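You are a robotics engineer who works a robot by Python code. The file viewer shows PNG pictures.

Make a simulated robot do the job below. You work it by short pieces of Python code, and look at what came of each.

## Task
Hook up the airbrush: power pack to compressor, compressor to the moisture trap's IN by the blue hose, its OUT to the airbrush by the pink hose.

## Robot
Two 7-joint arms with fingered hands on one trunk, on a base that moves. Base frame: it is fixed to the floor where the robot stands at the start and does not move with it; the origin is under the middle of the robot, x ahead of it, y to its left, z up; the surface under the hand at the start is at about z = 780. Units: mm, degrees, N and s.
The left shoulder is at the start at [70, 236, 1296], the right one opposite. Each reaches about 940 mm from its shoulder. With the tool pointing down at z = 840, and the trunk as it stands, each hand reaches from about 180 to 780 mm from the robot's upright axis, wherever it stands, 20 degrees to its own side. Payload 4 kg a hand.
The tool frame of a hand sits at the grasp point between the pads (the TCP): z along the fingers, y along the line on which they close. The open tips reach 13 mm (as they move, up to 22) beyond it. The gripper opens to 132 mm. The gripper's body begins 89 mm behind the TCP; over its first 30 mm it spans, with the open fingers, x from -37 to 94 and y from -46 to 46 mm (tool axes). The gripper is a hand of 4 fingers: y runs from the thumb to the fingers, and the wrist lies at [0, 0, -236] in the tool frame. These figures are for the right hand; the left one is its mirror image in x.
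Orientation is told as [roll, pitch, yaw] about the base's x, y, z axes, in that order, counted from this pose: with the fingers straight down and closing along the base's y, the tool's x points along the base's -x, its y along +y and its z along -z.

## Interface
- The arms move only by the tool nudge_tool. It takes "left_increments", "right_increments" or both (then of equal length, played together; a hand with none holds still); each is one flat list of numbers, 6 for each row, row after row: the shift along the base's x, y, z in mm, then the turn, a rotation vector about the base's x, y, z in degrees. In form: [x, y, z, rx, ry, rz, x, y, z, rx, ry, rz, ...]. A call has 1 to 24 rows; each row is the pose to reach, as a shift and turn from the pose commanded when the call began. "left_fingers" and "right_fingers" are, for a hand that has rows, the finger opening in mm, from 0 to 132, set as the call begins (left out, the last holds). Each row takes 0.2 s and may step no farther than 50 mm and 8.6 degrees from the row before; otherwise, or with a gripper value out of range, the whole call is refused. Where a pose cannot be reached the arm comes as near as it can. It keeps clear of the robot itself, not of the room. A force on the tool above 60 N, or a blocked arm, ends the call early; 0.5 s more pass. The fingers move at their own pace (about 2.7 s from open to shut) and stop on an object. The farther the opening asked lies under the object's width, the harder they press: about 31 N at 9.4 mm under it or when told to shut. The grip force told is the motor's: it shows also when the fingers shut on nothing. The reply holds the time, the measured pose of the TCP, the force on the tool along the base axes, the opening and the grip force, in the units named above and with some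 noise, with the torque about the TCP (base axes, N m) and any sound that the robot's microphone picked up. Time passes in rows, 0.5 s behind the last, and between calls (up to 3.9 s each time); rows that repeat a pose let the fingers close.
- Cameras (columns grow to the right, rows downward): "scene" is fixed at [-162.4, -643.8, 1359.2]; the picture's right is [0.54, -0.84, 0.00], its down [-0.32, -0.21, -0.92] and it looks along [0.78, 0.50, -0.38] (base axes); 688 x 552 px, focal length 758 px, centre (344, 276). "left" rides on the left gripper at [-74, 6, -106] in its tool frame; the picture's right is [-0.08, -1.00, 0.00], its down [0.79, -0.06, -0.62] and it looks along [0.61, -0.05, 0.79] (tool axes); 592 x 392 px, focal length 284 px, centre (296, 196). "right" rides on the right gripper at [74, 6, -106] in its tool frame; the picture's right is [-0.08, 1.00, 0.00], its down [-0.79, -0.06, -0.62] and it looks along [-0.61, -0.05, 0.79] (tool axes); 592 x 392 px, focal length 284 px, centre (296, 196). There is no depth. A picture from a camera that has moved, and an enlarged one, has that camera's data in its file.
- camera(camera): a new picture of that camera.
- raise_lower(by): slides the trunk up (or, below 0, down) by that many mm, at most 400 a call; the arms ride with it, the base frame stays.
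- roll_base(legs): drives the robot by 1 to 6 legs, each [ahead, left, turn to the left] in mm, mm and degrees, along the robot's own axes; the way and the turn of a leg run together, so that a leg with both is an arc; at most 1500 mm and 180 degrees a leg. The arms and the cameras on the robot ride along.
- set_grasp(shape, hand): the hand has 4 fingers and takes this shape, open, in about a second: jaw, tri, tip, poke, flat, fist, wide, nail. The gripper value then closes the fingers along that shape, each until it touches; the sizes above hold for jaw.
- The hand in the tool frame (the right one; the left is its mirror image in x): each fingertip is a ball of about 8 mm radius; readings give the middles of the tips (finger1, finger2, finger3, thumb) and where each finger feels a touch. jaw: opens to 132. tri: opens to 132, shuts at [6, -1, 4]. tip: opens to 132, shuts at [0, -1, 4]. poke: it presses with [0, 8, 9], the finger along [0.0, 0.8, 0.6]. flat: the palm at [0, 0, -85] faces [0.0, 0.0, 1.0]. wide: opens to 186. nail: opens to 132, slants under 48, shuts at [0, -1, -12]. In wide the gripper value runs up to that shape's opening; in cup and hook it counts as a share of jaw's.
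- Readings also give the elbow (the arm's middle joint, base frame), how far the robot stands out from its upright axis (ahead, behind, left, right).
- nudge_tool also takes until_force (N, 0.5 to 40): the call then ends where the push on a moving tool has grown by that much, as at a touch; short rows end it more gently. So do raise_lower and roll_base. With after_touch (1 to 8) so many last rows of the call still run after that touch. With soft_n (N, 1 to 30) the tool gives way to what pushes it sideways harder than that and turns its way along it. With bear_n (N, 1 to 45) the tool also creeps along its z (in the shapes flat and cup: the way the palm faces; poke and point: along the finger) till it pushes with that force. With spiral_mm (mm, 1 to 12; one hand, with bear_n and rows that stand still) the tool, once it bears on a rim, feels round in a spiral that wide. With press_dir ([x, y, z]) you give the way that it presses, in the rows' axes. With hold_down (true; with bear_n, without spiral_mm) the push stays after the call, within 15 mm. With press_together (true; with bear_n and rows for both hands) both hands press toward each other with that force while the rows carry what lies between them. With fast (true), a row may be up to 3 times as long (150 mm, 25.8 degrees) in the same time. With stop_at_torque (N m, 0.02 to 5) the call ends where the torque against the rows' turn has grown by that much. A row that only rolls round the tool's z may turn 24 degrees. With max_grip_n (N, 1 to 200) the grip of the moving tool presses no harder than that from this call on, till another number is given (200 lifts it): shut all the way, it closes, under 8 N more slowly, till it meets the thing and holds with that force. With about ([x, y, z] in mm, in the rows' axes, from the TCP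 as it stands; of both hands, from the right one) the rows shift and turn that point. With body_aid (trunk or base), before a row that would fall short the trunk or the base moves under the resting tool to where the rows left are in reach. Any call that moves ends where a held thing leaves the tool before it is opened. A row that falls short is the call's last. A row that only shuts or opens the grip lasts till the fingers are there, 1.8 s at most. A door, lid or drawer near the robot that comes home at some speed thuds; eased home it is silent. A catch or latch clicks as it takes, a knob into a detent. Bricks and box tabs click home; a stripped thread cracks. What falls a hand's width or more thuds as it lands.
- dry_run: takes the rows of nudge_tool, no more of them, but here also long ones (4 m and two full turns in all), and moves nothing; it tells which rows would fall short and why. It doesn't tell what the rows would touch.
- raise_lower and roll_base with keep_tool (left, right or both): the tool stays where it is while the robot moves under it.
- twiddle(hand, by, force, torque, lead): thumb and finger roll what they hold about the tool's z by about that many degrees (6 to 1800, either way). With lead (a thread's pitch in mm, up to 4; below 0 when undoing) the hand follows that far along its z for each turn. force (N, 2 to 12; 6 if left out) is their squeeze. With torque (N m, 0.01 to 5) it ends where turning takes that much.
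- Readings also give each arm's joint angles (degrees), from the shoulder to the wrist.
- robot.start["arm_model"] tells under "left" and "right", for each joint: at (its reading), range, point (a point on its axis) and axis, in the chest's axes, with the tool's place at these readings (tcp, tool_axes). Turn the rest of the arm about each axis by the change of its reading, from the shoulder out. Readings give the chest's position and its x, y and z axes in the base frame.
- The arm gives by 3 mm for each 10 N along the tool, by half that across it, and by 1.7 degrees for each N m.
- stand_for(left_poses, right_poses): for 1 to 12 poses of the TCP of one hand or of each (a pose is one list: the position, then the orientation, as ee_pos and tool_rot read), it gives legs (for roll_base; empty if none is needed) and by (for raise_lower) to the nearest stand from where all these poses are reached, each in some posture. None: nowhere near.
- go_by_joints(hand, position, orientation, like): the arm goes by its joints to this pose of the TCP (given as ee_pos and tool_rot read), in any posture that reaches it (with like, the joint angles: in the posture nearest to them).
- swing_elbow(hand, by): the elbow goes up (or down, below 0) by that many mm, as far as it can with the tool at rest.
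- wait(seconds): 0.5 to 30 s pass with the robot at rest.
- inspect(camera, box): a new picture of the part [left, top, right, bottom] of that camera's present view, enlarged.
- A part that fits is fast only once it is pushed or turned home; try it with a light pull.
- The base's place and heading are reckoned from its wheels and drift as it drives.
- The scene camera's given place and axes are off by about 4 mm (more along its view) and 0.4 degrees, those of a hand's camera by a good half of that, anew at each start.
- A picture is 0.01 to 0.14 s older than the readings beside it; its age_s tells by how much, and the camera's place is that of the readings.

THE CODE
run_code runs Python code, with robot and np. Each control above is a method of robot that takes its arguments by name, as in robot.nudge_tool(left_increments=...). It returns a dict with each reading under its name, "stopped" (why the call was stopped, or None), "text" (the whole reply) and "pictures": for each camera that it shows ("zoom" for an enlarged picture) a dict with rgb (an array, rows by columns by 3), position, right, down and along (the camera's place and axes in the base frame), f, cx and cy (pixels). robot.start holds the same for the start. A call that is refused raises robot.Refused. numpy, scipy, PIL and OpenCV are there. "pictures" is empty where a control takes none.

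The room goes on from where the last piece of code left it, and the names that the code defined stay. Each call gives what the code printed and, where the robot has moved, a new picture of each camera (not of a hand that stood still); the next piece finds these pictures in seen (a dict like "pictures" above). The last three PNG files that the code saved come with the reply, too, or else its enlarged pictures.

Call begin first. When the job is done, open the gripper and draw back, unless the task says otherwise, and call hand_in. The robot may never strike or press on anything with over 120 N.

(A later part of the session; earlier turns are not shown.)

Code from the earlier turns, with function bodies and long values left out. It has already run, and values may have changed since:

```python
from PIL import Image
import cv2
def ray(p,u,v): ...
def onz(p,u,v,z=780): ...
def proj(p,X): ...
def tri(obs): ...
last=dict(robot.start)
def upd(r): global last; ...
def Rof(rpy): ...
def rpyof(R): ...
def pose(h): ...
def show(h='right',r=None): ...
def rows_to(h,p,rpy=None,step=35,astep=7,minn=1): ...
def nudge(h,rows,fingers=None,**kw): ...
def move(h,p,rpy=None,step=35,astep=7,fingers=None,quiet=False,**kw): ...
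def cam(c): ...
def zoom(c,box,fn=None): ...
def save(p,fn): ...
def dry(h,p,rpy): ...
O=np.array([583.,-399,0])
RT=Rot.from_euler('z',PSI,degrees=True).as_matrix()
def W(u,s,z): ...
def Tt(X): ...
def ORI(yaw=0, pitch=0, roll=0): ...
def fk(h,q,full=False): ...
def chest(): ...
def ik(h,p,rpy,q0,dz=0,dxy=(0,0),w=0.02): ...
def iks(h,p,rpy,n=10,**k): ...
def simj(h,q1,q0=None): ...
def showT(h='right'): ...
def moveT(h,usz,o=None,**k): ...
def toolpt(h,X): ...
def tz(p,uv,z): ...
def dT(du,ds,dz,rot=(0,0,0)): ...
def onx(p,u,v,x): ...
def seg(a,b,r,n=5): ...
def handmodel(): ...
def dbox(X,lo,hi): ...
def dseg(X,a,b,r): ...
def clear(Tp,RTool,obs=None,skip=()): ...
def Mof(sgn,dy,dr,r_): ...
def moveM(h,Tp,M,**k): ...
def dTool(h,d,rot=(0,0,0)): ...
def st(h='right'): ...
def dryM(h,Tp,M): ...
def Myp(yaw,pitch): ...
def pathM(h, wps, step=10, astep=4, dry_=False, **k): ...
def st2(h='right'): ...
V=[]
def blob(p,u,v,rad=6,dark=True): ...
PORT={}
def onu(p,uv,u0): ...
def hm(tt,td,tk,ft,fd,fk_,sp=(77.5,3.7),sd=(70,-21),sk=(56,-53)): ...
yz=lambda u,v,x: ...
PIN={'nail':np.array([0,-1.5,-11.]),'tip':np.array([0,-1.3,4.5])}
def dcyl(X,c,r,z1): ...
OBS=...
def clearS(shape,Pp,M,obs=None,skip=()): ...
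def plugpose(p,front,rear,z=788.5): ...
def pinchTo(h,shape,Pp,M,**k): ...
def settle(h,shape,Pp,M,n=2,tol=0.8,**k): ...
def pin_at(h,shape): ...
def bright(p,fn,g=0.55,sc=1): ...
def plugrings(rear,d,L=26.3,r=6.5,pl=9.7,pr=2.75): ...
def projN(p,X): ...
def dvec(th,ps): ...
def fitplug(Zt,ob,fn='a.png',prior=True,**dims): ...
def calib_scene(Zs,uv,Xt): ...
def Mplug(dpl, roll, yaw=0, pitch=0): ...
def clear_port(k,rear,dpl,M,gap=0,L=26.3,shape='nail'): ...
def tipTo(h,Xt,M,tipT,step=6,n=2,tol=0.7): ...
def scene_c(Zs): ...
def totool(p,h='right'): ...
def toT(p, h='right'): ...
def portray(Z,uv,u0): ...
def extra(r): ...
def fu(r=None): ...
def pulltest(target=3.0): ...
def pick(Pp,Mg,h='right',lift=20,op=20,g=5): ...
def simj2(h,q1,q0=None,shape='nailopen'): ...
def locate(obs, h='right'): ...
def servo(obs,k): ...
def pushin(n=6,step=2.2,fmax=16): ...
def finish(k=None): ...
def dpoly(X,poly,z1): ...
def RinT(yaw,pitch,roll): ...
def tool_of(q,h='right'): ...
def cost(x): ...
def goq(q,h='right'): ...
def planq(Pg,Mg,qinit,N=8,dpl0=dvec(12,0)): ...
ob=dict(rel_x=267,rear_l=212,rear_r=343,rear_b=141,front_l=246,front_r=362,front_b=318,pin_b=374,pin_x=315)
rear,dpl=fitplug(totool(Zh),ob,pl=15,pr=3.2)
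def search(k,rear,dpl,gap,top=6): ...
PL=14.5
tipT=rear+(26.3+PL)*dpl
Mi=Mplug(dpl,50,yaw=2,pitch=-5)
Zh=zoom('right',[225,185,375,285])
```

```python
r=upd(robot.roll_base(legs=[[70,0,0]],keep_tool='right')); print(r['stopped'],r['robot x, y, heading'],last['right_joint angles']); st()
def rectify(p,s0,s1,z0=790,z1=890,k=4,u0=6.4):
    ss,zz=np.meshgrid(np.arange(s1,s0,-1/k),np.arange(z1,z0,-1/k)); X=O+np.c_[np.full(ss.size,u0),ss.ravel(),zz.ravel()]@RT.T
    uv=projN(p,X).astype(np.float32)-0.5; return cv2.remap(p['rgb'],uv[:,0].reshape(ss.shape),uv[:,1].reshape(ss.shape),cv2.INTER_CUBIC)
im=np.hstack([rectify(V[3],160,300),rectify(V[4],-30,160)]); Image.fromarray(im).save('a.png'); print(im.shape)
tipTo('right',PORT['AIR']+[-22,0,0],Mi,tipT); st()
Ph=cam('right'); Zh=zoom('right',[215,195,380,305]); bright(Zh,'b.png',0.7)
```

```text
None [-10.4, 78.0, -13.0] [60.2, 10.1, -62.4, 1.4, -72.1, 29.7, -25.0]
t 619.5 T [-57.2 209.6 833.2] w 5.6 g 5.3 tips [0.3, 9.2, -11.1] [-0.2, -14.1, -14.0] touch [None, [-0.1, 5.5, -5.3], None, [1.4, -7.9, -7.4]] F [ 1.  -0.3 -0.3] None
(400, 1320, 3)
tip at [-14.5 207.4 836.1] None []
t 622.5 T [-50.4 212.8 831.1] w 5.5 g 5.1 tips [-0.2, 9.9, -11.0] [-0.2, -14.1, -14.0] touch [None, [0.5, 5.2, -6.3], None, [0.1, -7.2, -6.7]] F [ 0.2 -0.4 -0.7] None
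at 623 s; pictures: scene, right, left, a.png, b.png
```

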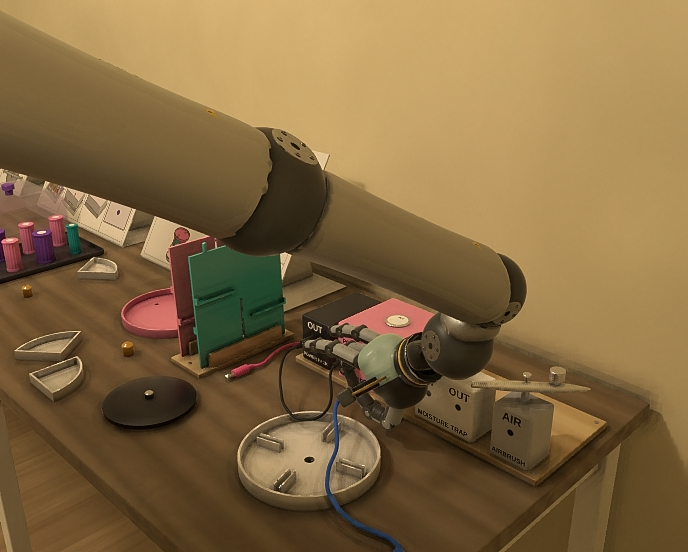

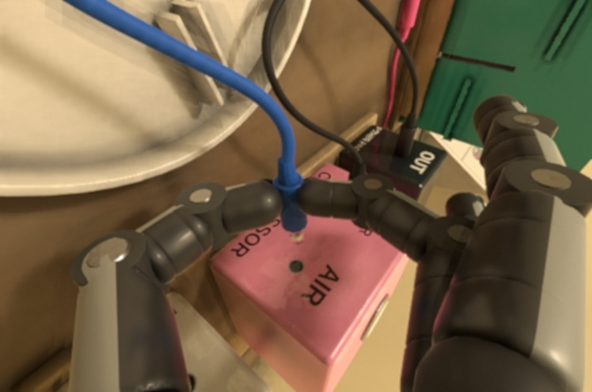

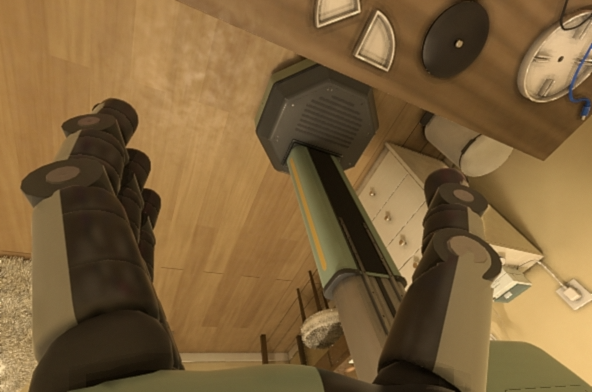

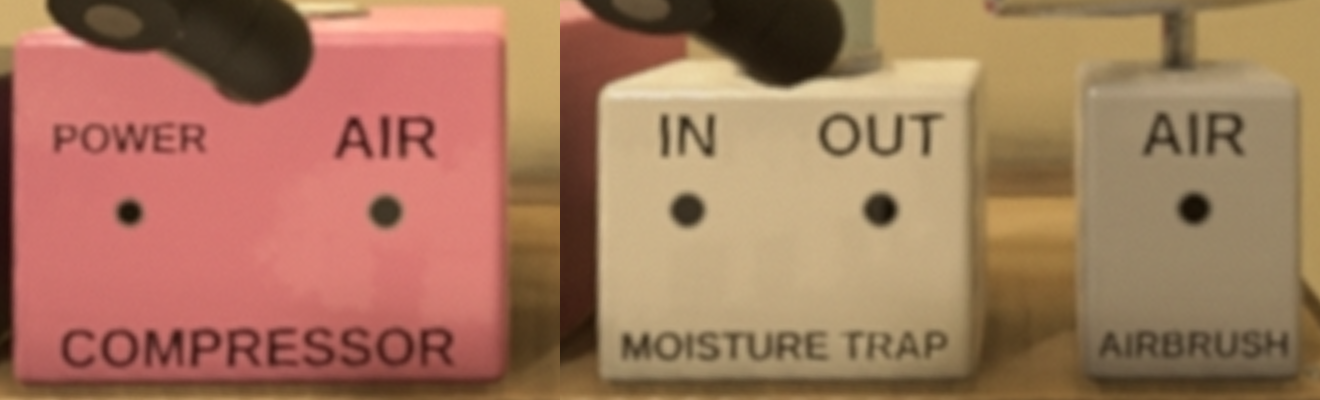

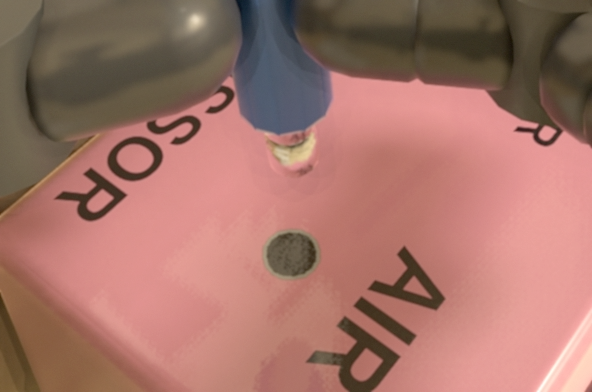

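```python
r=upd(robot.roll_base(legs=[[-45,0,0]])); st()
Pn=Tt(pose('right')[0]); Mn=RT.T@pose('right')[1]
qg,e,mg,el=ik('right',W(*(Pn+[-60,0,25])),rpyof(RT@Mn),np.array([45,35,-70,70,-45,15,10.])); print(qg,e,mg)
simj2('right',qg,shape='nail')
```

```text
t 624.0 T [-97.7 211.1 833.1] w 5.5 g 5.2 tips [-0.2, 9.9, -11.0] [-0.2, -14.1, -14.0] touch [None, [0.2, 5.1, -7.3], None, [1.1, -6.9, -7.6]] F [ 0.2  0.1 -0.3] None
[ 51.8  41.  -77.7  68.9 -43.1  24.6  18.9] 8.149386130701304e-05 40.88884439000979
[-101.2  211.5  837.6] (5.0, 'dish') elbow [-360.5   56.4 1198.3]
[-89.7 200.  838.3] (6.7, 'dish') elbow [-366.9   35.6 1194.6]
[-83.1 192.  839.9] (9.1, 'dish') elbow [-374.4   15.  1191.7]
[-81.7 187.6 842. ] (11.6, 'dish') elbow [-382.9   -5.3 1189.7]
[-85.7 186.6 844.3] (14.1, 'dish') elbow [-392.5  -25.2 1188.6]
[-95.3 188.9 846.9] (16.6, 'dish') elbow [-403.   -44.7 1188.5]
[-110.6  194.   849.9] (19.1, 'dish') elbow [-414.5  -63.6 1189.3]
[-131.5  201.6  853.4] (22.0, 'dish') elbow [-426.8  -81.9 1191.2]
[-157.8  211.1  858.1] (25.7, 'dish') elbow [-439.9  -99.5 1194. ]
at 625 s; pictures: scene, right, left
```

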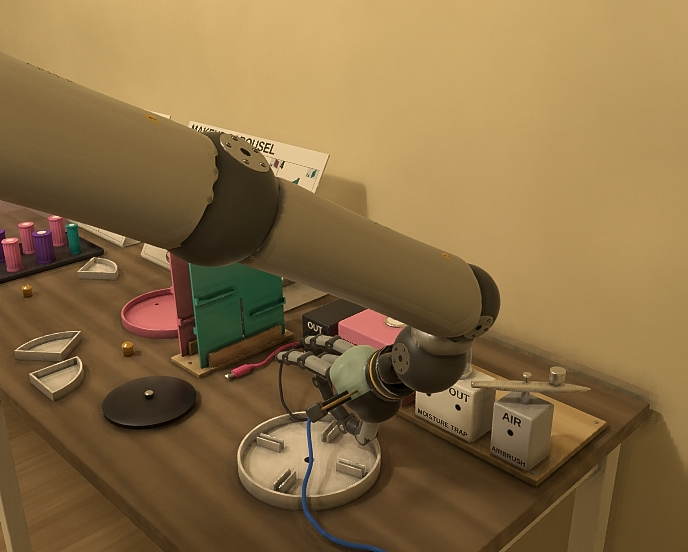

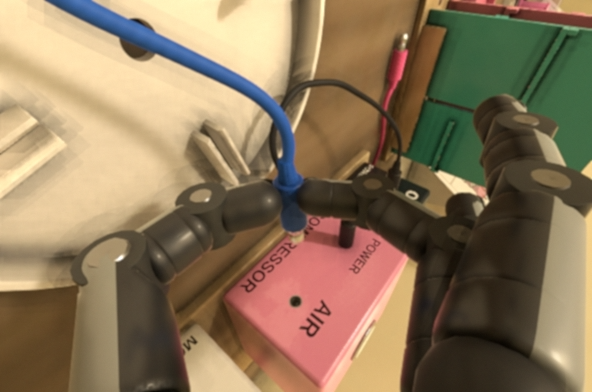

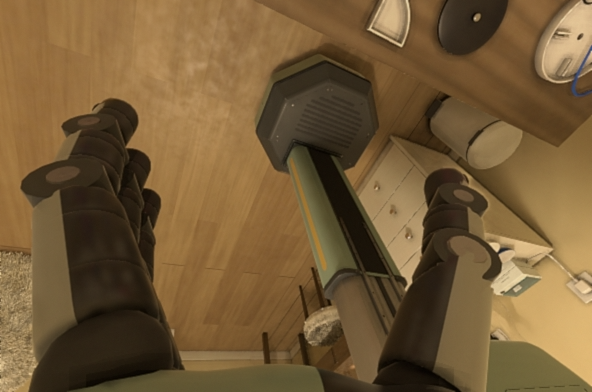

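```python
r=upd(robot.raise_lower(by=45)); st()
Pn=Tt(pose('right')[0])
qg,e,mg,el=ik('right',W(*(Pn+[-45,0,20])),rpyof(RT@Mn),np.array([45,35,-70,70,-45,15,10.])); print(qg,e,mg)
goq(qg)
r=upd(robot.roll_base(legs=[[50,0,0]])); print(r['robot x, y, heading']); st()
r=upd(robot.roll_base(legs=[[50,0,0]],keep_tool='right')); print(r['robot x, y, heading'],r['right_joint angles']); st()
r=upd(robot.raise_lower(by=-45,keep_tool='right')); print(r['right_joint angles']); st()
tipTo('right',PORT['AIR']+[-30,0,15],Mi,tipT,n=1)
tipTo('right',PORT['AIR']+[-22,0,0],Mi,tipT); st(); print(last['right_joint angles'])
Ph=cam('right'); Zh=zoom('right',[215,195,380,305]); bright(Zh,'b.png',0.7)
```

```text
t 628.0 T [-95.5 210.5 877.3] w 5.5 g 5.1 tips [-0.2, 9.9, -11.0] [-0.2, -14.1, -14.0] touch [None, [0.0, 5.0, -6.9], None, [1.2, -6.5, -7.3]] F [-0.9  0.3 -0.2] None
[ 53.5  38.6 -79.   64.1 -43.6  26.8  17.8] 9.446028024463792e-05 40.38334761019383
[52.3, 39.0, -77.0, 64.9, -44.5, 25.8, 16.9]
t 632.2 T [-140.1  210.8  897.8] w 5.5 g 5.1 tips [-0.2, 9.9, -11.0] [-0.2, -14.1, -14.0] touch [None, [-0.6, 4.6, -7.2], None, [0.6, -7.2, -7.6]] F [0.3 0.7 0.3] None
[-6.8, 78.4, -13.3]
t 633.9 T [-89.7 210.7 895.5] w 5.5 g 5.9 tips [-0.2, 9.9, -11.0] [-0.2, -14.1, -14.0] touch [None, [-0.2, 5.4, -6.9], None, [1.6, -6.7, -6.8]] F [0.7 0.7 0.7] None
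[44.3, 67.8, -12.9] [46.3, 46.0, -74.0, 78.5, -41.6, 20.2, 19.5]
t 636.3 T [-92.  209.5 898.6] w 5.5 g 5.1 tips [-0.2, 9.9, -11.0] [-0.2, -14.1, -14.0] touch [None, [-1.0, 5.0, -7.1], None, [0.6, -6.2, -7.0]] F [-0.   0.2 -0.8] None
[48.3, 49.5, -71.9, 85.5, -44.1, 18.5, 23.8]
t 637.9 T [-91.3 210.2 899.1] w 5.5 g 5.5 tips [-0.2, 9.9, -11.0] [-0.2, -14.1, -14.0] touch [None, [-0.1, 4.9, -6.7], None, [0.4, -7.0, -6.7]] F [-0.3 -0.3  0.4] None
tip at [-22.4 205.1 851. ] None []
tip at [-17.7 205.  838.2] None []
t 642.2 T [-53.6 210.4 833.2] w 5.5 g 5.5 tips [-0.2, 9.9, -11.0] [-0.2, -14.1, -14.0] touch [None, [0.1, 5.2, -7.4], None, [0.7, -7.4, -6.8]] F [ 1.  -0.4 -0.9] None
[49.7, 38.2, -76.6, 63.4, -43.4, 26.2, 14.9]
at 642 s; pictures: scene, right, left, b.png
```

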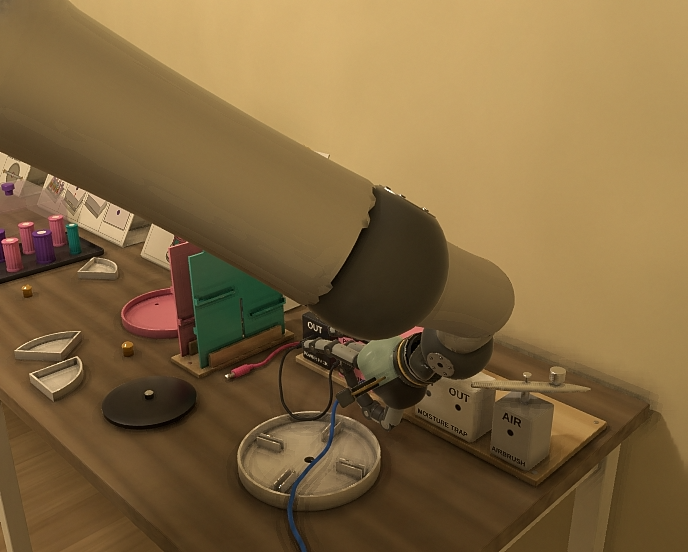

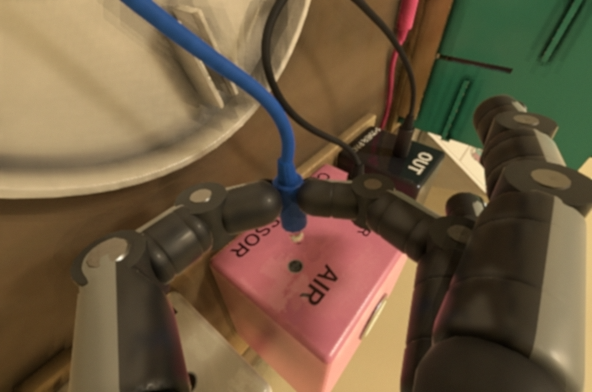

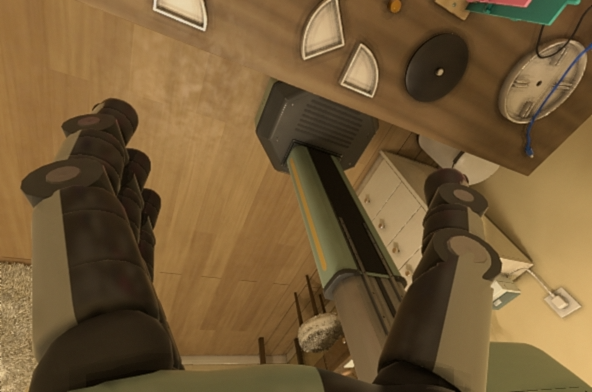

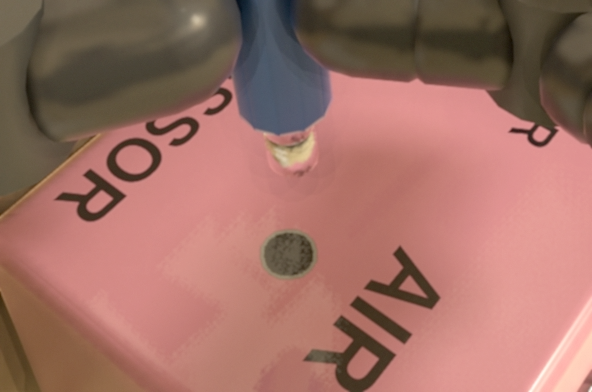

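```python
from scipy.optimize import minimize
from scipy.ndimage import gaussian_filter, map_coordinates
def mkatlas(p,s0,s1,z0=797,z1=864,k=2):
    ss,zz=np.meshgrid(np.arange(s1,s0,-1/k),np.arange(z1,z0,-1/k)); X=np.c_[np.full(ss.size,6.4),ss.ravel(),zz.ravel()]
    uv=projN(p,O+X@RT.T)-0.5; g=np.log(p['rgb'].astype(float).sum(2)+20); t=map_coordinates(g,[uv[:,1],uv[:,0]],order=1).reshape(ss.shape)
    return X,t
ATL={'comp':mkatlas(V[3],180,290),'trap':mkatlas(V[4],60,146),'block':mkatlas(V[4],-21,27)}
def facefit(pics,faces,d0,fn=None):
    data=[]
    for p in pics:
        q=toT(p); g=np.log(p['rgb'].astype(float).sum(2)+20); g=gaussian_filter(g,0.6*p['f']/284)
        for f_ in faces:
            X,t=ATL[f_]; uv=projN(q,X+d0)-0.5
            v=map_coordinates(g,[uv[:,1],uv[:,0]],order=1,cval=np.nan).reshape(t.shape)
            # occluders: wide dark areas, or outside the picture
            vv=np.nan_to_num(v,nan=0); op=cv2.morphologyEx(vv.astype(np.float32),cv2.MORPH_CLOSE,np.ones((19,19),np.uint8))
            m=(op>np.percentile(op,85)-0.45); m=cv2.erode(m.astype(np.uint8),np.ones((9,9),np.uint8))>0
            data.append((q,g,X,t-gaussian_filter(t,5),m))
    def sc(d):
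        num=a2=b2=0
        for q,g,X,t,m in data:
            uv=projN(q,X+d)-0.5; v=map_coordinates(g,[uv[:,1],uv[:,0]],order=1,mode='nearest').reshape(t.shape); v=gaussian_filter(v,0.8); v=np.clip(v-gaussian_filter(v,5),-0.6,0.3)
            num+=(v*t*m).sum();a2+=(v*v*m).sum();b2+=(t*t*m).sum()
        return -num/np.sqrt(a2*b2+1e-9)
    s=minimize(sc,d0,method='Nelder-Mead',options=dict(initial_simplex=np.array(d0)+np.vstack([np.zeros(3),np.eye(3)*1.5]),xatol=0.05,fatol=1e-4))
    print('facefit',s.x,'ncc %.2f'%-s.fun,'used',[int(x[4].sum()) for x in data]); return s.x
PORT['O2']=np.array([6.4,202.25,803]);PORT['I']=np.array([6.4,203,855.5])
d0=locate([(Zh,np.array([289,254.]),'AIR'),(Zh,np.array([134,159.]),'O2'),(Zh,np.array([372,340.]),'I')])
dl=facefit([Ph],['comp'],d0); dl2=facefit([Zh],['comp'],d0)
p,R=pose('right'); print('tip',Tt(p+R@tipT),'port',PORT['AIR']+dl, proj(toT(Zh),PORT['AIR']+dl),'tip px',proj(totool(Zh),tipT))
```

```text
shift [-1.  -0.8  0.8] res [ 0.1  1.9 -1.   0.5  0.7 -2.3]
facefit [ 0.8  1.5 -0.4] ncc 0.86 used [16367]
facefit [ 0.8  1.6 -0.4] ncc 0.88 used [14555]
tip [-17.7 205.  838.2] port [  6.7 205.7 837.3] [292.9 253. ] tip px [294.3 167.8]
at 642 s; pictures: none, as the robot has not moved
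```

```python
Pt=portray(Zh,(289,254),6.5); print(Pt)
tipTo('right',Pt-[8,0,0],Mi,tipT,step=4,n=3,tol=0.5); st()
Ph=cam('right'); Zh=zoom('right',[235,195,355,275]); bright(Zh,'b.png',0.7)
dl=facefit([Ph],['comp'],Pt-PORT['AIR'])
p,R=pose('right'); print('tip',Tt(p+R@tipT),'port',PORT['AIR']+dl, proj(toT(Zh),PORT['AIR']+dl),'tip px',proj(totool(Zh),tipT))
```

```text
[  6.5 205.  837.1]
tip at [ -1.2 205.5 837.5] None []
t 645.3 T [-36.9 211.2 832.3] w 5.5 g 5.6 tips [-0.2, 9.9, -11.0] [-0.2, -14.1, -14.0] touch [None, [0.5, 5.4, -7.5], None, [1.5, -6.7, -7.5]] F [-0.3  0.3 -0.8] None
facefit [0.7 1.7 0.2] ncc 0.85 used [12650]
tip [ -1.2 205.5 837.5] port [  6.7 205.9 837.9] [311.3 272.9] tip px [305.8 230.7]
at 645 s; pictures: scene, right, b.png
```

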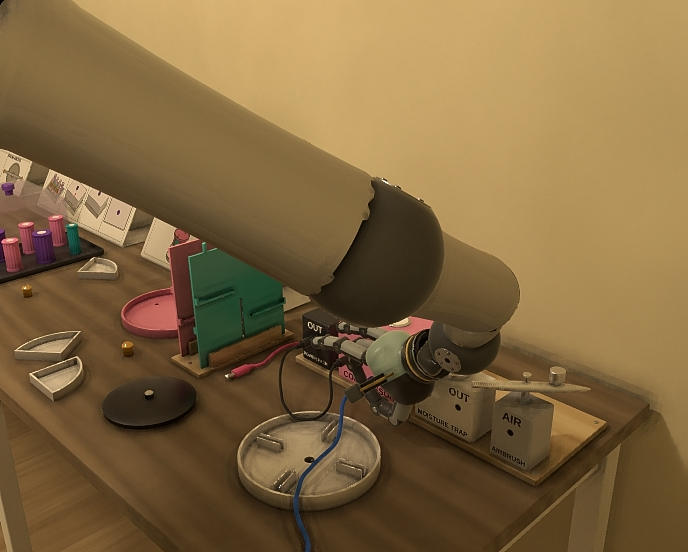

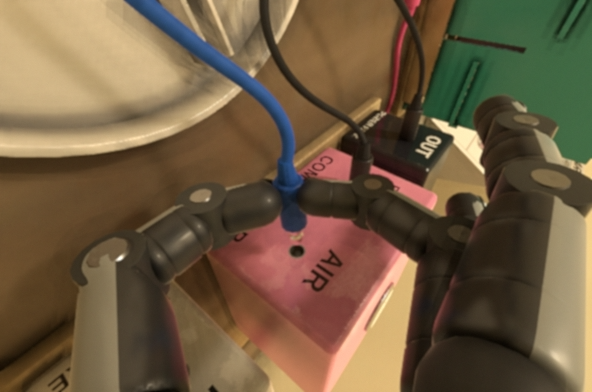

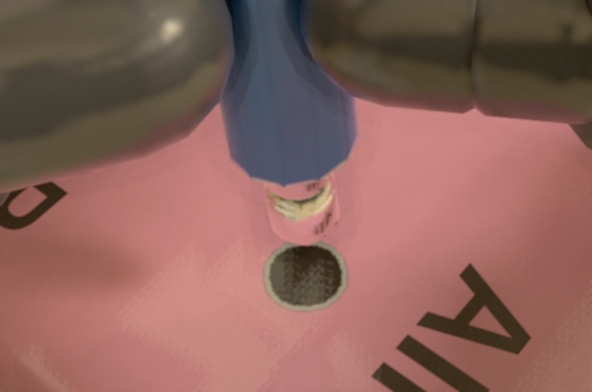

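```python
uf=6.6
r=nudge('right',[dT(1.2*(i+1),0,0) for i in range(10)]+[dT(12,0,0)]*2,until_force=2); st2(); extra(r)
p,R=pose('right'); print('depth',Tt(p+R@tipT)[0]-uf)
Zh=zoom('right',[225,165,375,265]); bright(Zh,'b.png',0.7)
```

```text
t 647.9 T [-23.  210.1 831.1] w 5.5 g 5.7 tips [-0.2, 9.9, -11.0] [-0.2, -14.1, -14.0] touch [None, [0.0, 4.3, -6.6], None, [0.8, -7.0, -6.8]] F [-0.1  0.  -0.2] None
    spare [22.7, 80.1, 2.4] [-23.1, 80.9, 2.3]
depth 6.205622807465307
at 648 s; pictures: scene, right, b.png
```

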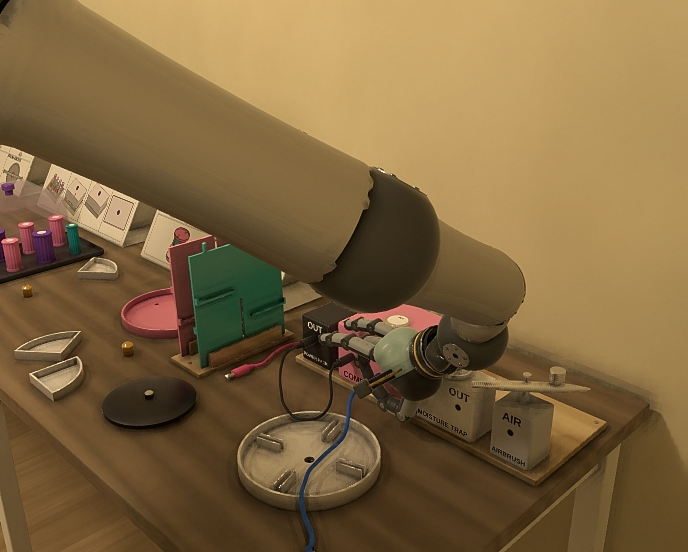

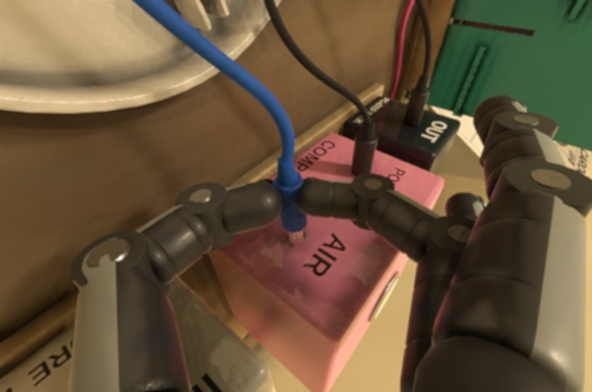

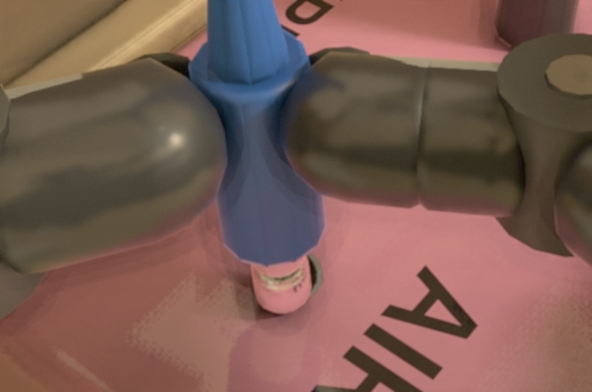

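```python
Ph=cam('right'); Z2=zoom('right',[262,212,338,263]); bright(Z2,'a.png',1.0,1.5)
dl=facefit([Ph],['comp'],Pt-PORT['AIR'])
p,R=pose('right'); print('tip',Tt(p+R@tipT),'port',PORT['AIR']+dl, proj(toT(Z2),PORT['AIR']+dl)*1.5,'tip px',proj(totool(Z2),tipT)*1.5)
q=toT(Ph); ss,zz=np.meshgrid(np.arange(300,160,-.25),np.arange(890,790,-.25)); X=np.c_[np.full(ss.size,6.4),ss.ravel(),zz.ravel()]+dl
uv=projN(q,X).astype(np.float32)-0.5; cur=cv2.remap(Ph['rgb'],uv[:,0].reshape(ss.shape),uv[:,1].reshape(ss.shape),cv2.INTER_CUBIC)
Image.fromarray(np.hstack([cur,(0.5*cur+0.5*rectify(V[3],160,300)).astype(np.uint8)])).save('b.png')
```

```text
facefit [ 1.2  1.2 -1. ] ncc 0.72 used [11804]
tip [ 12.8 204.4 836.2] port [  7.1 205.3 836.7] [430.5 261.9] tip px [409.5 346.8]
at 648 s; pictures: a.png, b.png
```

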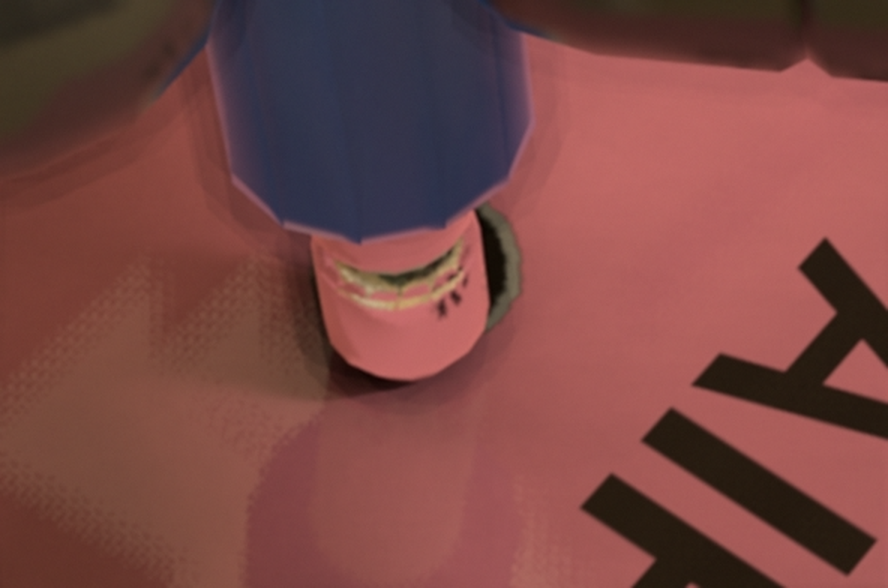

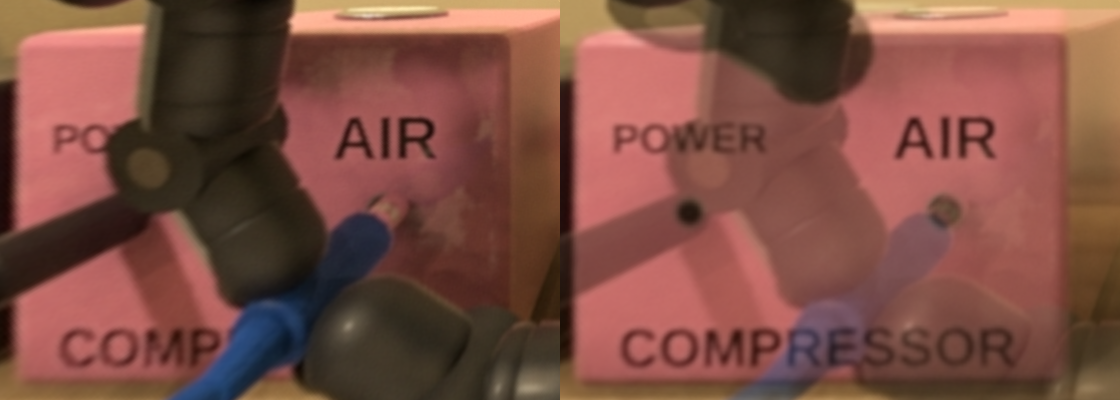

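```python
D_=portray(Z2,(430/1.5,262/1.5),7.1)-portray(Z2,(402/1.5,315/1.5),7.1); print(D_)
nudge('right',[dT(-1.5,0,0),dT(-1.5,D_[1]/2,D_[2]/2)]+[dT(-1.5,D_[1],D_[2])]*3); st()
Z2=zoom('right',[262,212,338,263]); bright(Z2,'a.png',1.0)
r=nudge('right',[dT(1*(i+1),0,0) for i in range(6)]+[dT(6,0,0)]*2,until_force=2); st2(); extra(r)
Z3=zoom('right',[262,212,338,263]); bright(Z3,'b.png',1.0)
```

```text
[ 0.   3.  -0.9]
t 649.1 T [-24.9 213.6 829.5] w 5.5 g 5.5 tips [-0.2, 9.9, -11.0] [-0.2, -14.1, -14.0] touch [None, [-0.3, 5.5, -6.8], None, [0.7, -6.4, -7.1]] F [-0.3  0.2  0.4] None
t 651.1 T [-19.3 213.5 829.3] w 5.1 g 7.5 tips [-0.2, 9.9, -11.0] [-0.2, -14.1, -14.0] touch [None, [2.0, 4.2, -5.4], None, [-2.0, -6.5, -6.0]] F [-1.9 -0.9 -0.8] stopped in row 8 (right hand): the force on the tool changed by as much as was asked; the commanded pose now lies on the row's line, as far along as the tool got
    spare [23.0, 79.0, 3.3] [-22.5, 79.5, 2.9]
at 651 s; pictures: scene, right, a.png, b.png
```

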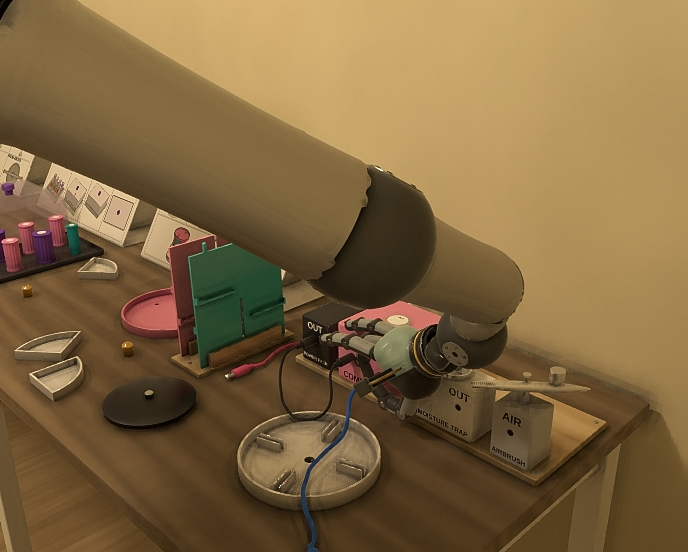

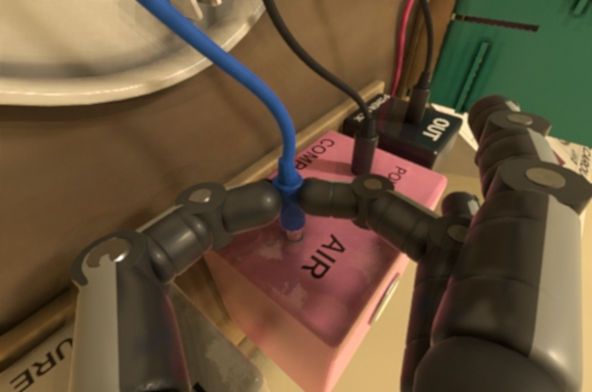

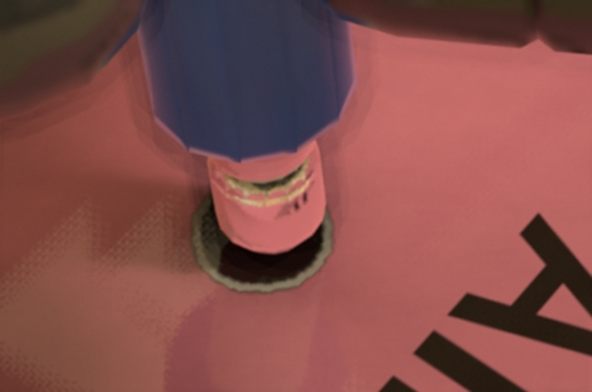

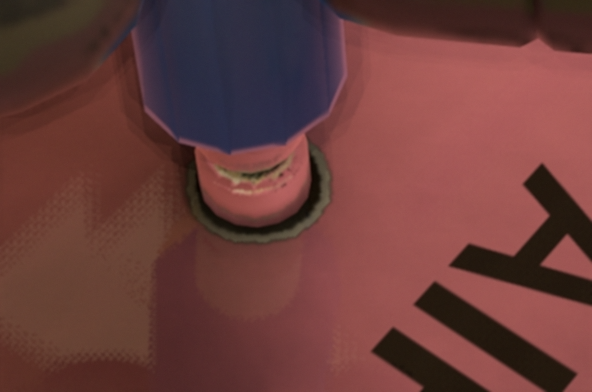

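```python
r=nudge('right',[[0]*6]*5,fingers=0,max_grip_n=24); st2()
u_start=Tt(pose('right')[0])[0]
def pushin(n=6,step=2.2,fmax=16):
    snapped=False
    for k in range(n):
        f=fu(); cy=np.clip(f[1:]*0.15,-0.7,0.7)
        r=nudge('right',[dT(step/2,cy[0]/2,cy[1]/2),dT(step,*cy),dT(step,*cy),dT(step,*cy)],until_force=14); st(); extra(r)
        if 'snap' in r['text'] or 'click' in r['text']: snapped=True; break
        t_=last.get('right_touch')
        if r['stopped'] or fu()[0]<-fmax or not t_: break
        if t_[0] or t_[2]: print('spare finger touches'); break
    return snapped
print(pushin(n=4,step=2,fmax=7))
Z3=zoom('right',[235,175,355,255]); bright(Z3,'b.png',0.8)
```

```text
t 652.2 T [-19.4 213.8 829.3] w 4.4 g 10.2 tips [-0.2, 9.2, -10.4] [0.0, -14.6, -12.2] touch [None, [0.4, 6.2, -5.5], None, [-0.8, -6.5, -5.2]] F [-0.4 -0.8 -0.7] None
    spare [23.7, 76.9, 2.0] [-22.8, 78.2, 2.7]
t 653.5 T [-18.9 213.1 829.2] w 3.7 g 23.7 tips [-0.1, 9.7, -10.2] [0.3, -13.7, -11.7] touch [None, [0.4, 4.8, -3.6], None, [-0.6, -6.8, -5.0]] F [-2.5  0.  -0.2] None
t 654.5 T [-17.4 214.2 830.3] w 2.7 g 24.0 tips [-0.2, 8.8, -10.5] [0.3, -13.7, -11.7] touch [None, [-0.1, 5.7, -4.4], None, [0.2, -6.7, -4.5]] F [-5.  -1.4 -0.6] None
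t 655.5 T [-15.2 214.6 831.2] w 2.7 g 23.8 tips [-0.2, 8.8, -10.5] [0.3, -13.7, -11.7] touch [None, [0.2, 5.4, -4.0], None, [-0.4, -6.9, -4.6]] F [-4.7 -0.6 -0. ] None
t 656.5 T [-14.7 214.5 831.2] w 2.7 g 23.5 tips [-0.4, 9.8, -9.9] [0.3, -13.7, -11.7] touch [None, [0.2, 4.5, -4.8], None, [0.4, -6.9, -5.1]] F [-7.2  0.4  0.9] None
False
at 657 s; pictures: scene, right, b.png
```

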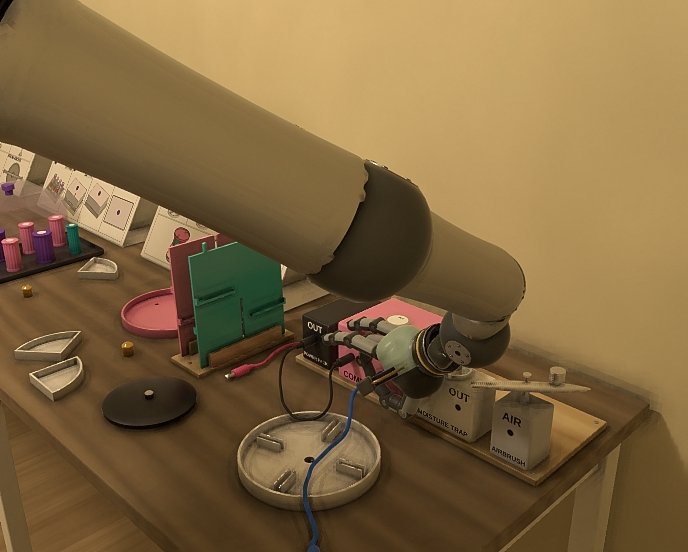

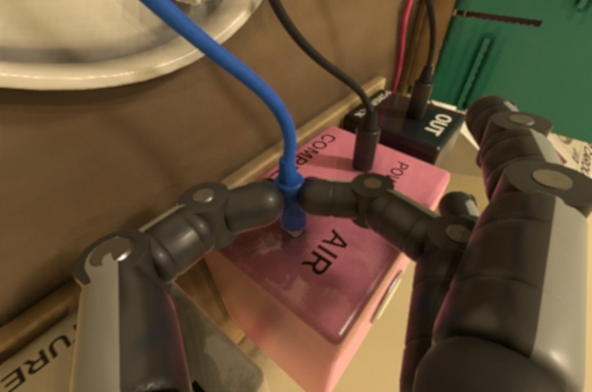

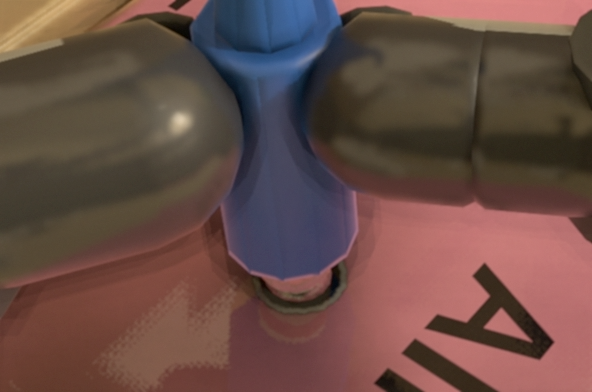

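```python
def pushin(n=6,step=2.2,fmax=17):
    snapped=False
    for k in range(n):
        f=fu(); cy=np.clip(f[1:]*0.15,-0.7,0.7)
        r=nudge('right',[dT(step/2,cy[0]/2,cy[1]/2),dT(step,*cy),dT(step,*cy),dT(step,*cy)],until_force=14); extra(r)
        t_=last.get('right_touch'); tq=RT.T@np.array(r['right_ft_torque'])
        print('T',Tt(pose('right')[0]),'F',fu(),'tq',tq.round(2).tolist(),'g',r['right_grip_force'],t_)
        if 'snap' in r['text'] or 'click' in r['text']: snapped=True; break
        if r['stopped'] or fu()[0]<-fmax or not t_: break
        if t_[0] or t_[2]: print('spare finger touches'); break
        if np.linalg.norm(tq)>0.35: print('torque: something else touches'); break
    return snapped
print(pushin(n=6,step=2))
Z3=zoom('right',[235,175,355,255]); bright(Z3,'b.png',0.8)
```

```text
T [-15.4 213.7 829.4] F [-12.    0.3   1.5] tq [-0.05, -0.05, -0.04] g 23.7 [None, [0.1, 4.4, -4.9], None, [1.3, -5.9, -5.9]]
T [-14.9 214.  829.2] F [-14.8  -0.9   1.8] tq [0.01, -0.07, -0.07] g 23.8 [None, [1.1, 6.0, -4.7], None, [-0.9, -6.2, -6.5]]
T [-13.3 212.9 829.7] F [-18.3  -1.2   2.3] tq [-0.0, -0.04, -0.07] g 24.3 [None, [1.0, 4.6, -5.3], None, [0.7, -5.9, -5.9]]
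False
at 660 s; pictures: scene, b.png
```

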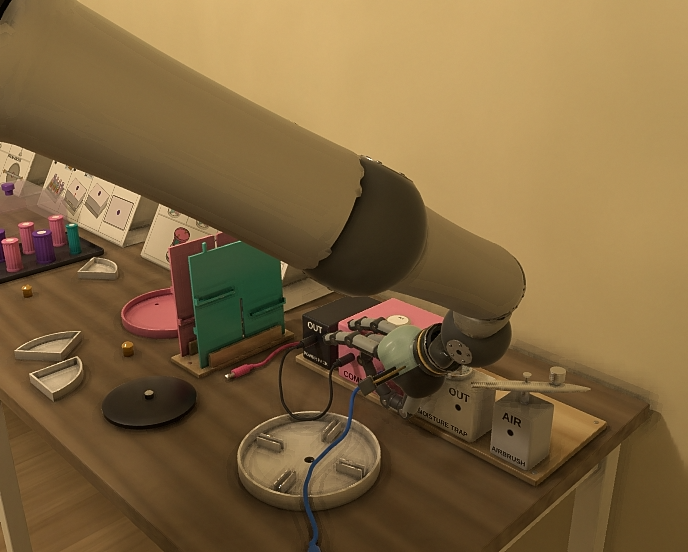

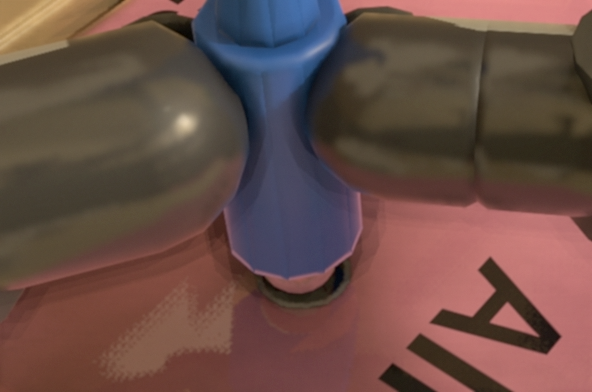

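```python
def unload(tg=-1.0):
    for i in range(8):
        f=fu()
        if f[0]>tg-1: break
        d=min(4,max(1,(tg-f[0])*0.35)); cy=np.clip(f[1:]*0.15,-0.7,0.7); nudge('right',[dT(-d,*cy)]*3); extra(last)
    print('unloaded',fu(),Tt(pose('right')[0]))
ob=dict(rear_l=195,rear_r=346,rear_b=66,front_l=229,front_r=362,front_b=281)
r2,d2=fitplug(totool(Z3),ob,prior=False); print('dir',(RT.T@pose('right')[1]@d2).round(3).tolist())
unload()
nudge('right',[[0]*6]*3,fingers=22,max_grip_n=200); st2()
Ph=cam('right'); Zh=zoom('right',[215,150,365,250]); bright(Zh,'b.png',0.7)
```

```text
rear [ 6.9 -2.  -7.8] theta 2.8 psi -0.1 axis at x=0 [ 0.  -2.  -7.5] res [-0.2  0.2 -0.   0.3 -0.3  0. ]
dir [0.996, 0.001, 0.089]
unloaded [-0.3  1.1 -1.4] [-14.7 213.7 829.5]
t 663.9 T [-13.8 212.  830.4] w 22.7 g 0.0 tips [0.6, 18.9, -10.8] [0.1, -21.1, -12.6] touch None F [-0.5  0.3  0.4] None
    spare [23.0, 102.8, -12.4] [-23.0, 102.5, -12.3]
at 664 s; pictures: scene, right, a.png, b.png
```

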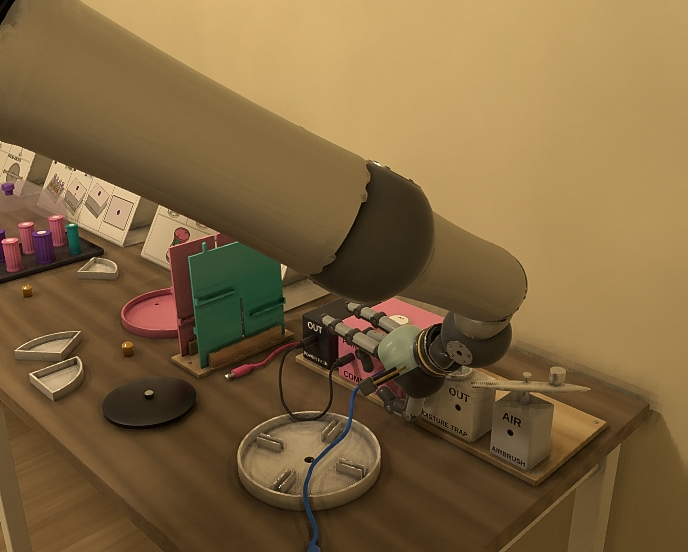

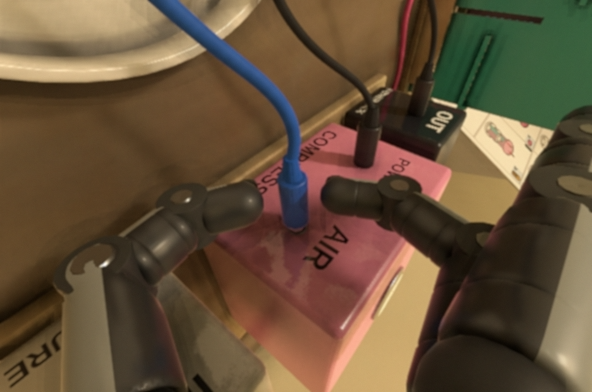

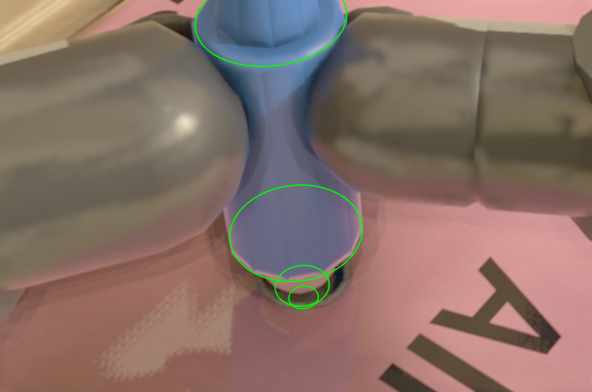

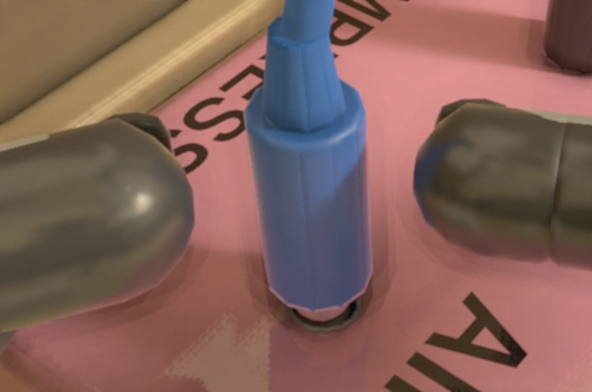

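```python
ob=dict(rel_x=298,rel_y=33,rear_l=246,rear_r=366,rear_b=150,front_l=266,front_r=373,front_b=310)
r2,d2=fitplug(totool(Zh),ob,prior=False); p,R=pose('right'); G=Tt(p+R@(r2+6*d2)); print('dir',(RT.T@R@d2).round(3).tolist(),'G',G,'rear',Tt(p+R@r2))
ZA=toT(Zh)
Mi=RinT(0,-26,55); print([clearS(s_,G+[d,0,0],Mi) for s_ in ('nail','nailopen') for d in (0,6)])
settle('right','nail',G,Mi,n=3,step=3,tol=0.7); st()
Ph=cam('right'); Zh=zoom('right',[215,150,365,250]); bright(Zh,'b.png',0.7)
```

```text
rear [ 7.3 -0.9 -7.7] theta 6.9 psi -1.3 axis at x=0 [ 0.  -1.  -6.9] res [ 0.7  0.2 -1.3  0.2 -0.2  1.1 -0.7  0.1]
dir [0.999, 0.04, 0.035] G [-15.8 206.  833.9] rear [-21.8 205.8 833.7]
[(2.5, 'comp'), (2.5, 'comp'), (4.2, 'board'), (0.6, 'board')]
pinch at [-15.7 204.7 833.9]
t 667.4 T [-10.9 213.7 829.4] w 22.7 g 0.0 tips [0.6, 18.9, -10.8] [0.1, -21.1, -12.6] touch None F [0.8 0.2 0.2] None
at 667 s; pictures: scene, right, a.png, b.png
```

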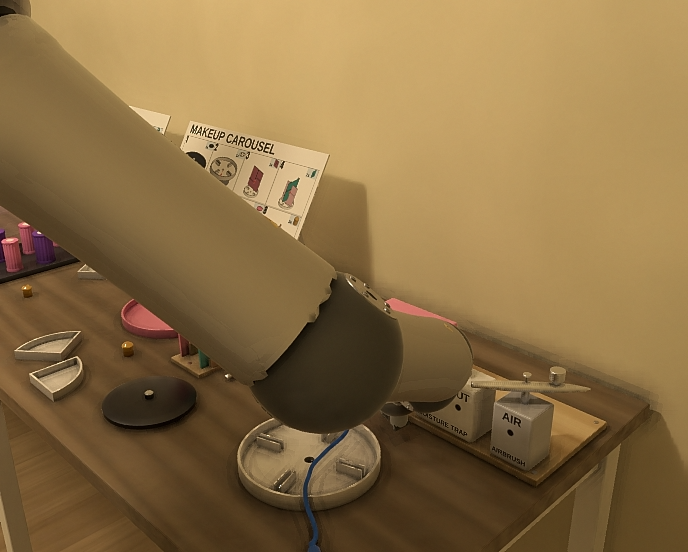

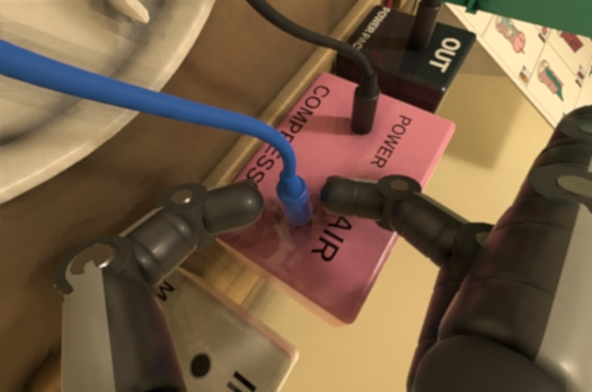

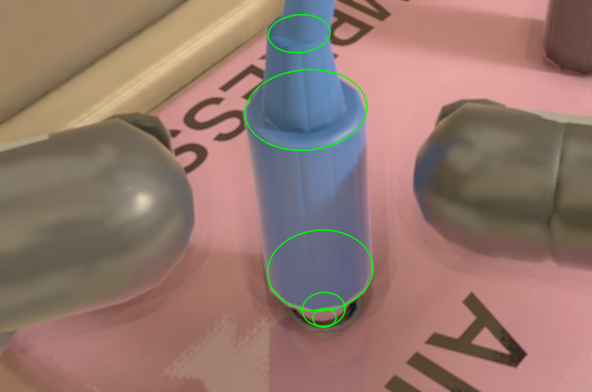

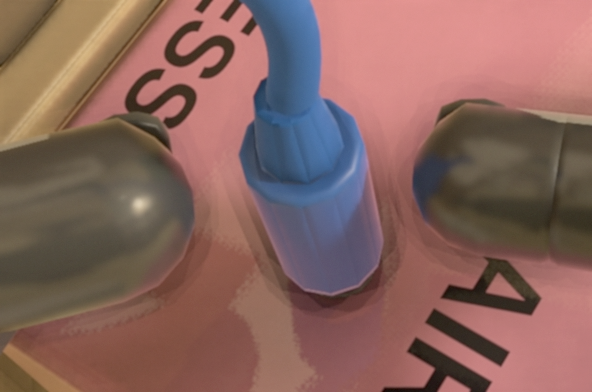

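```python
import inspect as _insp
ob=dict(rear_l=240,rear_r=366,rear_b=203,front_l=276,front_r=384,front_b=294)
try:
    rear_,d_=fitplug(totool(Zh),ob,prior=False,pl=12.3,pr=3.5)
except Exception as e:
    print(e); rear_,d_=fitplug(totool(Zh),ob,prior=False)
P,R=pose('right'); print('rear T',Tt(P+R@rear_),'dir T',RT.T@R@d_, 'front', Tt(P+R@(rear_+26.3*d_)))
print(PIN, pin_at('right','nail'), PORT)
Image.fromarray(cam('scene')['rgb']).save('b.png'); Image.fromarray(cam('right')['rgb']).save('c.png')
```

```text
rear [  7.8  -1.  -15.1] theta 26.0 psi 2.3 axis at x=0 [  0.   -0.7 -11.2] res [-0.8  0.7 -0.   1.1 -1.1  0. ]
rear T [-24.5 204.8 834.4] dir T [1. 0. 0.] front [  1.8 205.5 835.2]
{'nail': array([  0. ,  -1.5, -11. ]), 'tip': array([ 0. , -1.3,  4.5]), 'nailopen': array([  0. ,  -1.5, -11. ])} [-15.7 204.7 833.9] {'AIRb': array([  7.8,   1.7, 837.5]), 'OUT': array([  6.6,  80.1, 837.9]), 'IN': array([  6.2, 128.2, 837.9]), 'AIR': array([  5.9, 204.2, 837.7]), 'POWER': array([  6.2, 268.1, 837.5]), 'PP': array([  6.3, 346.1, 837.1]), 'O2': array([  6.4, 202.2, 803. ]), 'I': array([  6.4, 203. , 855.5])}
at 667 s; pictures: a.png, b.png, c.png
```

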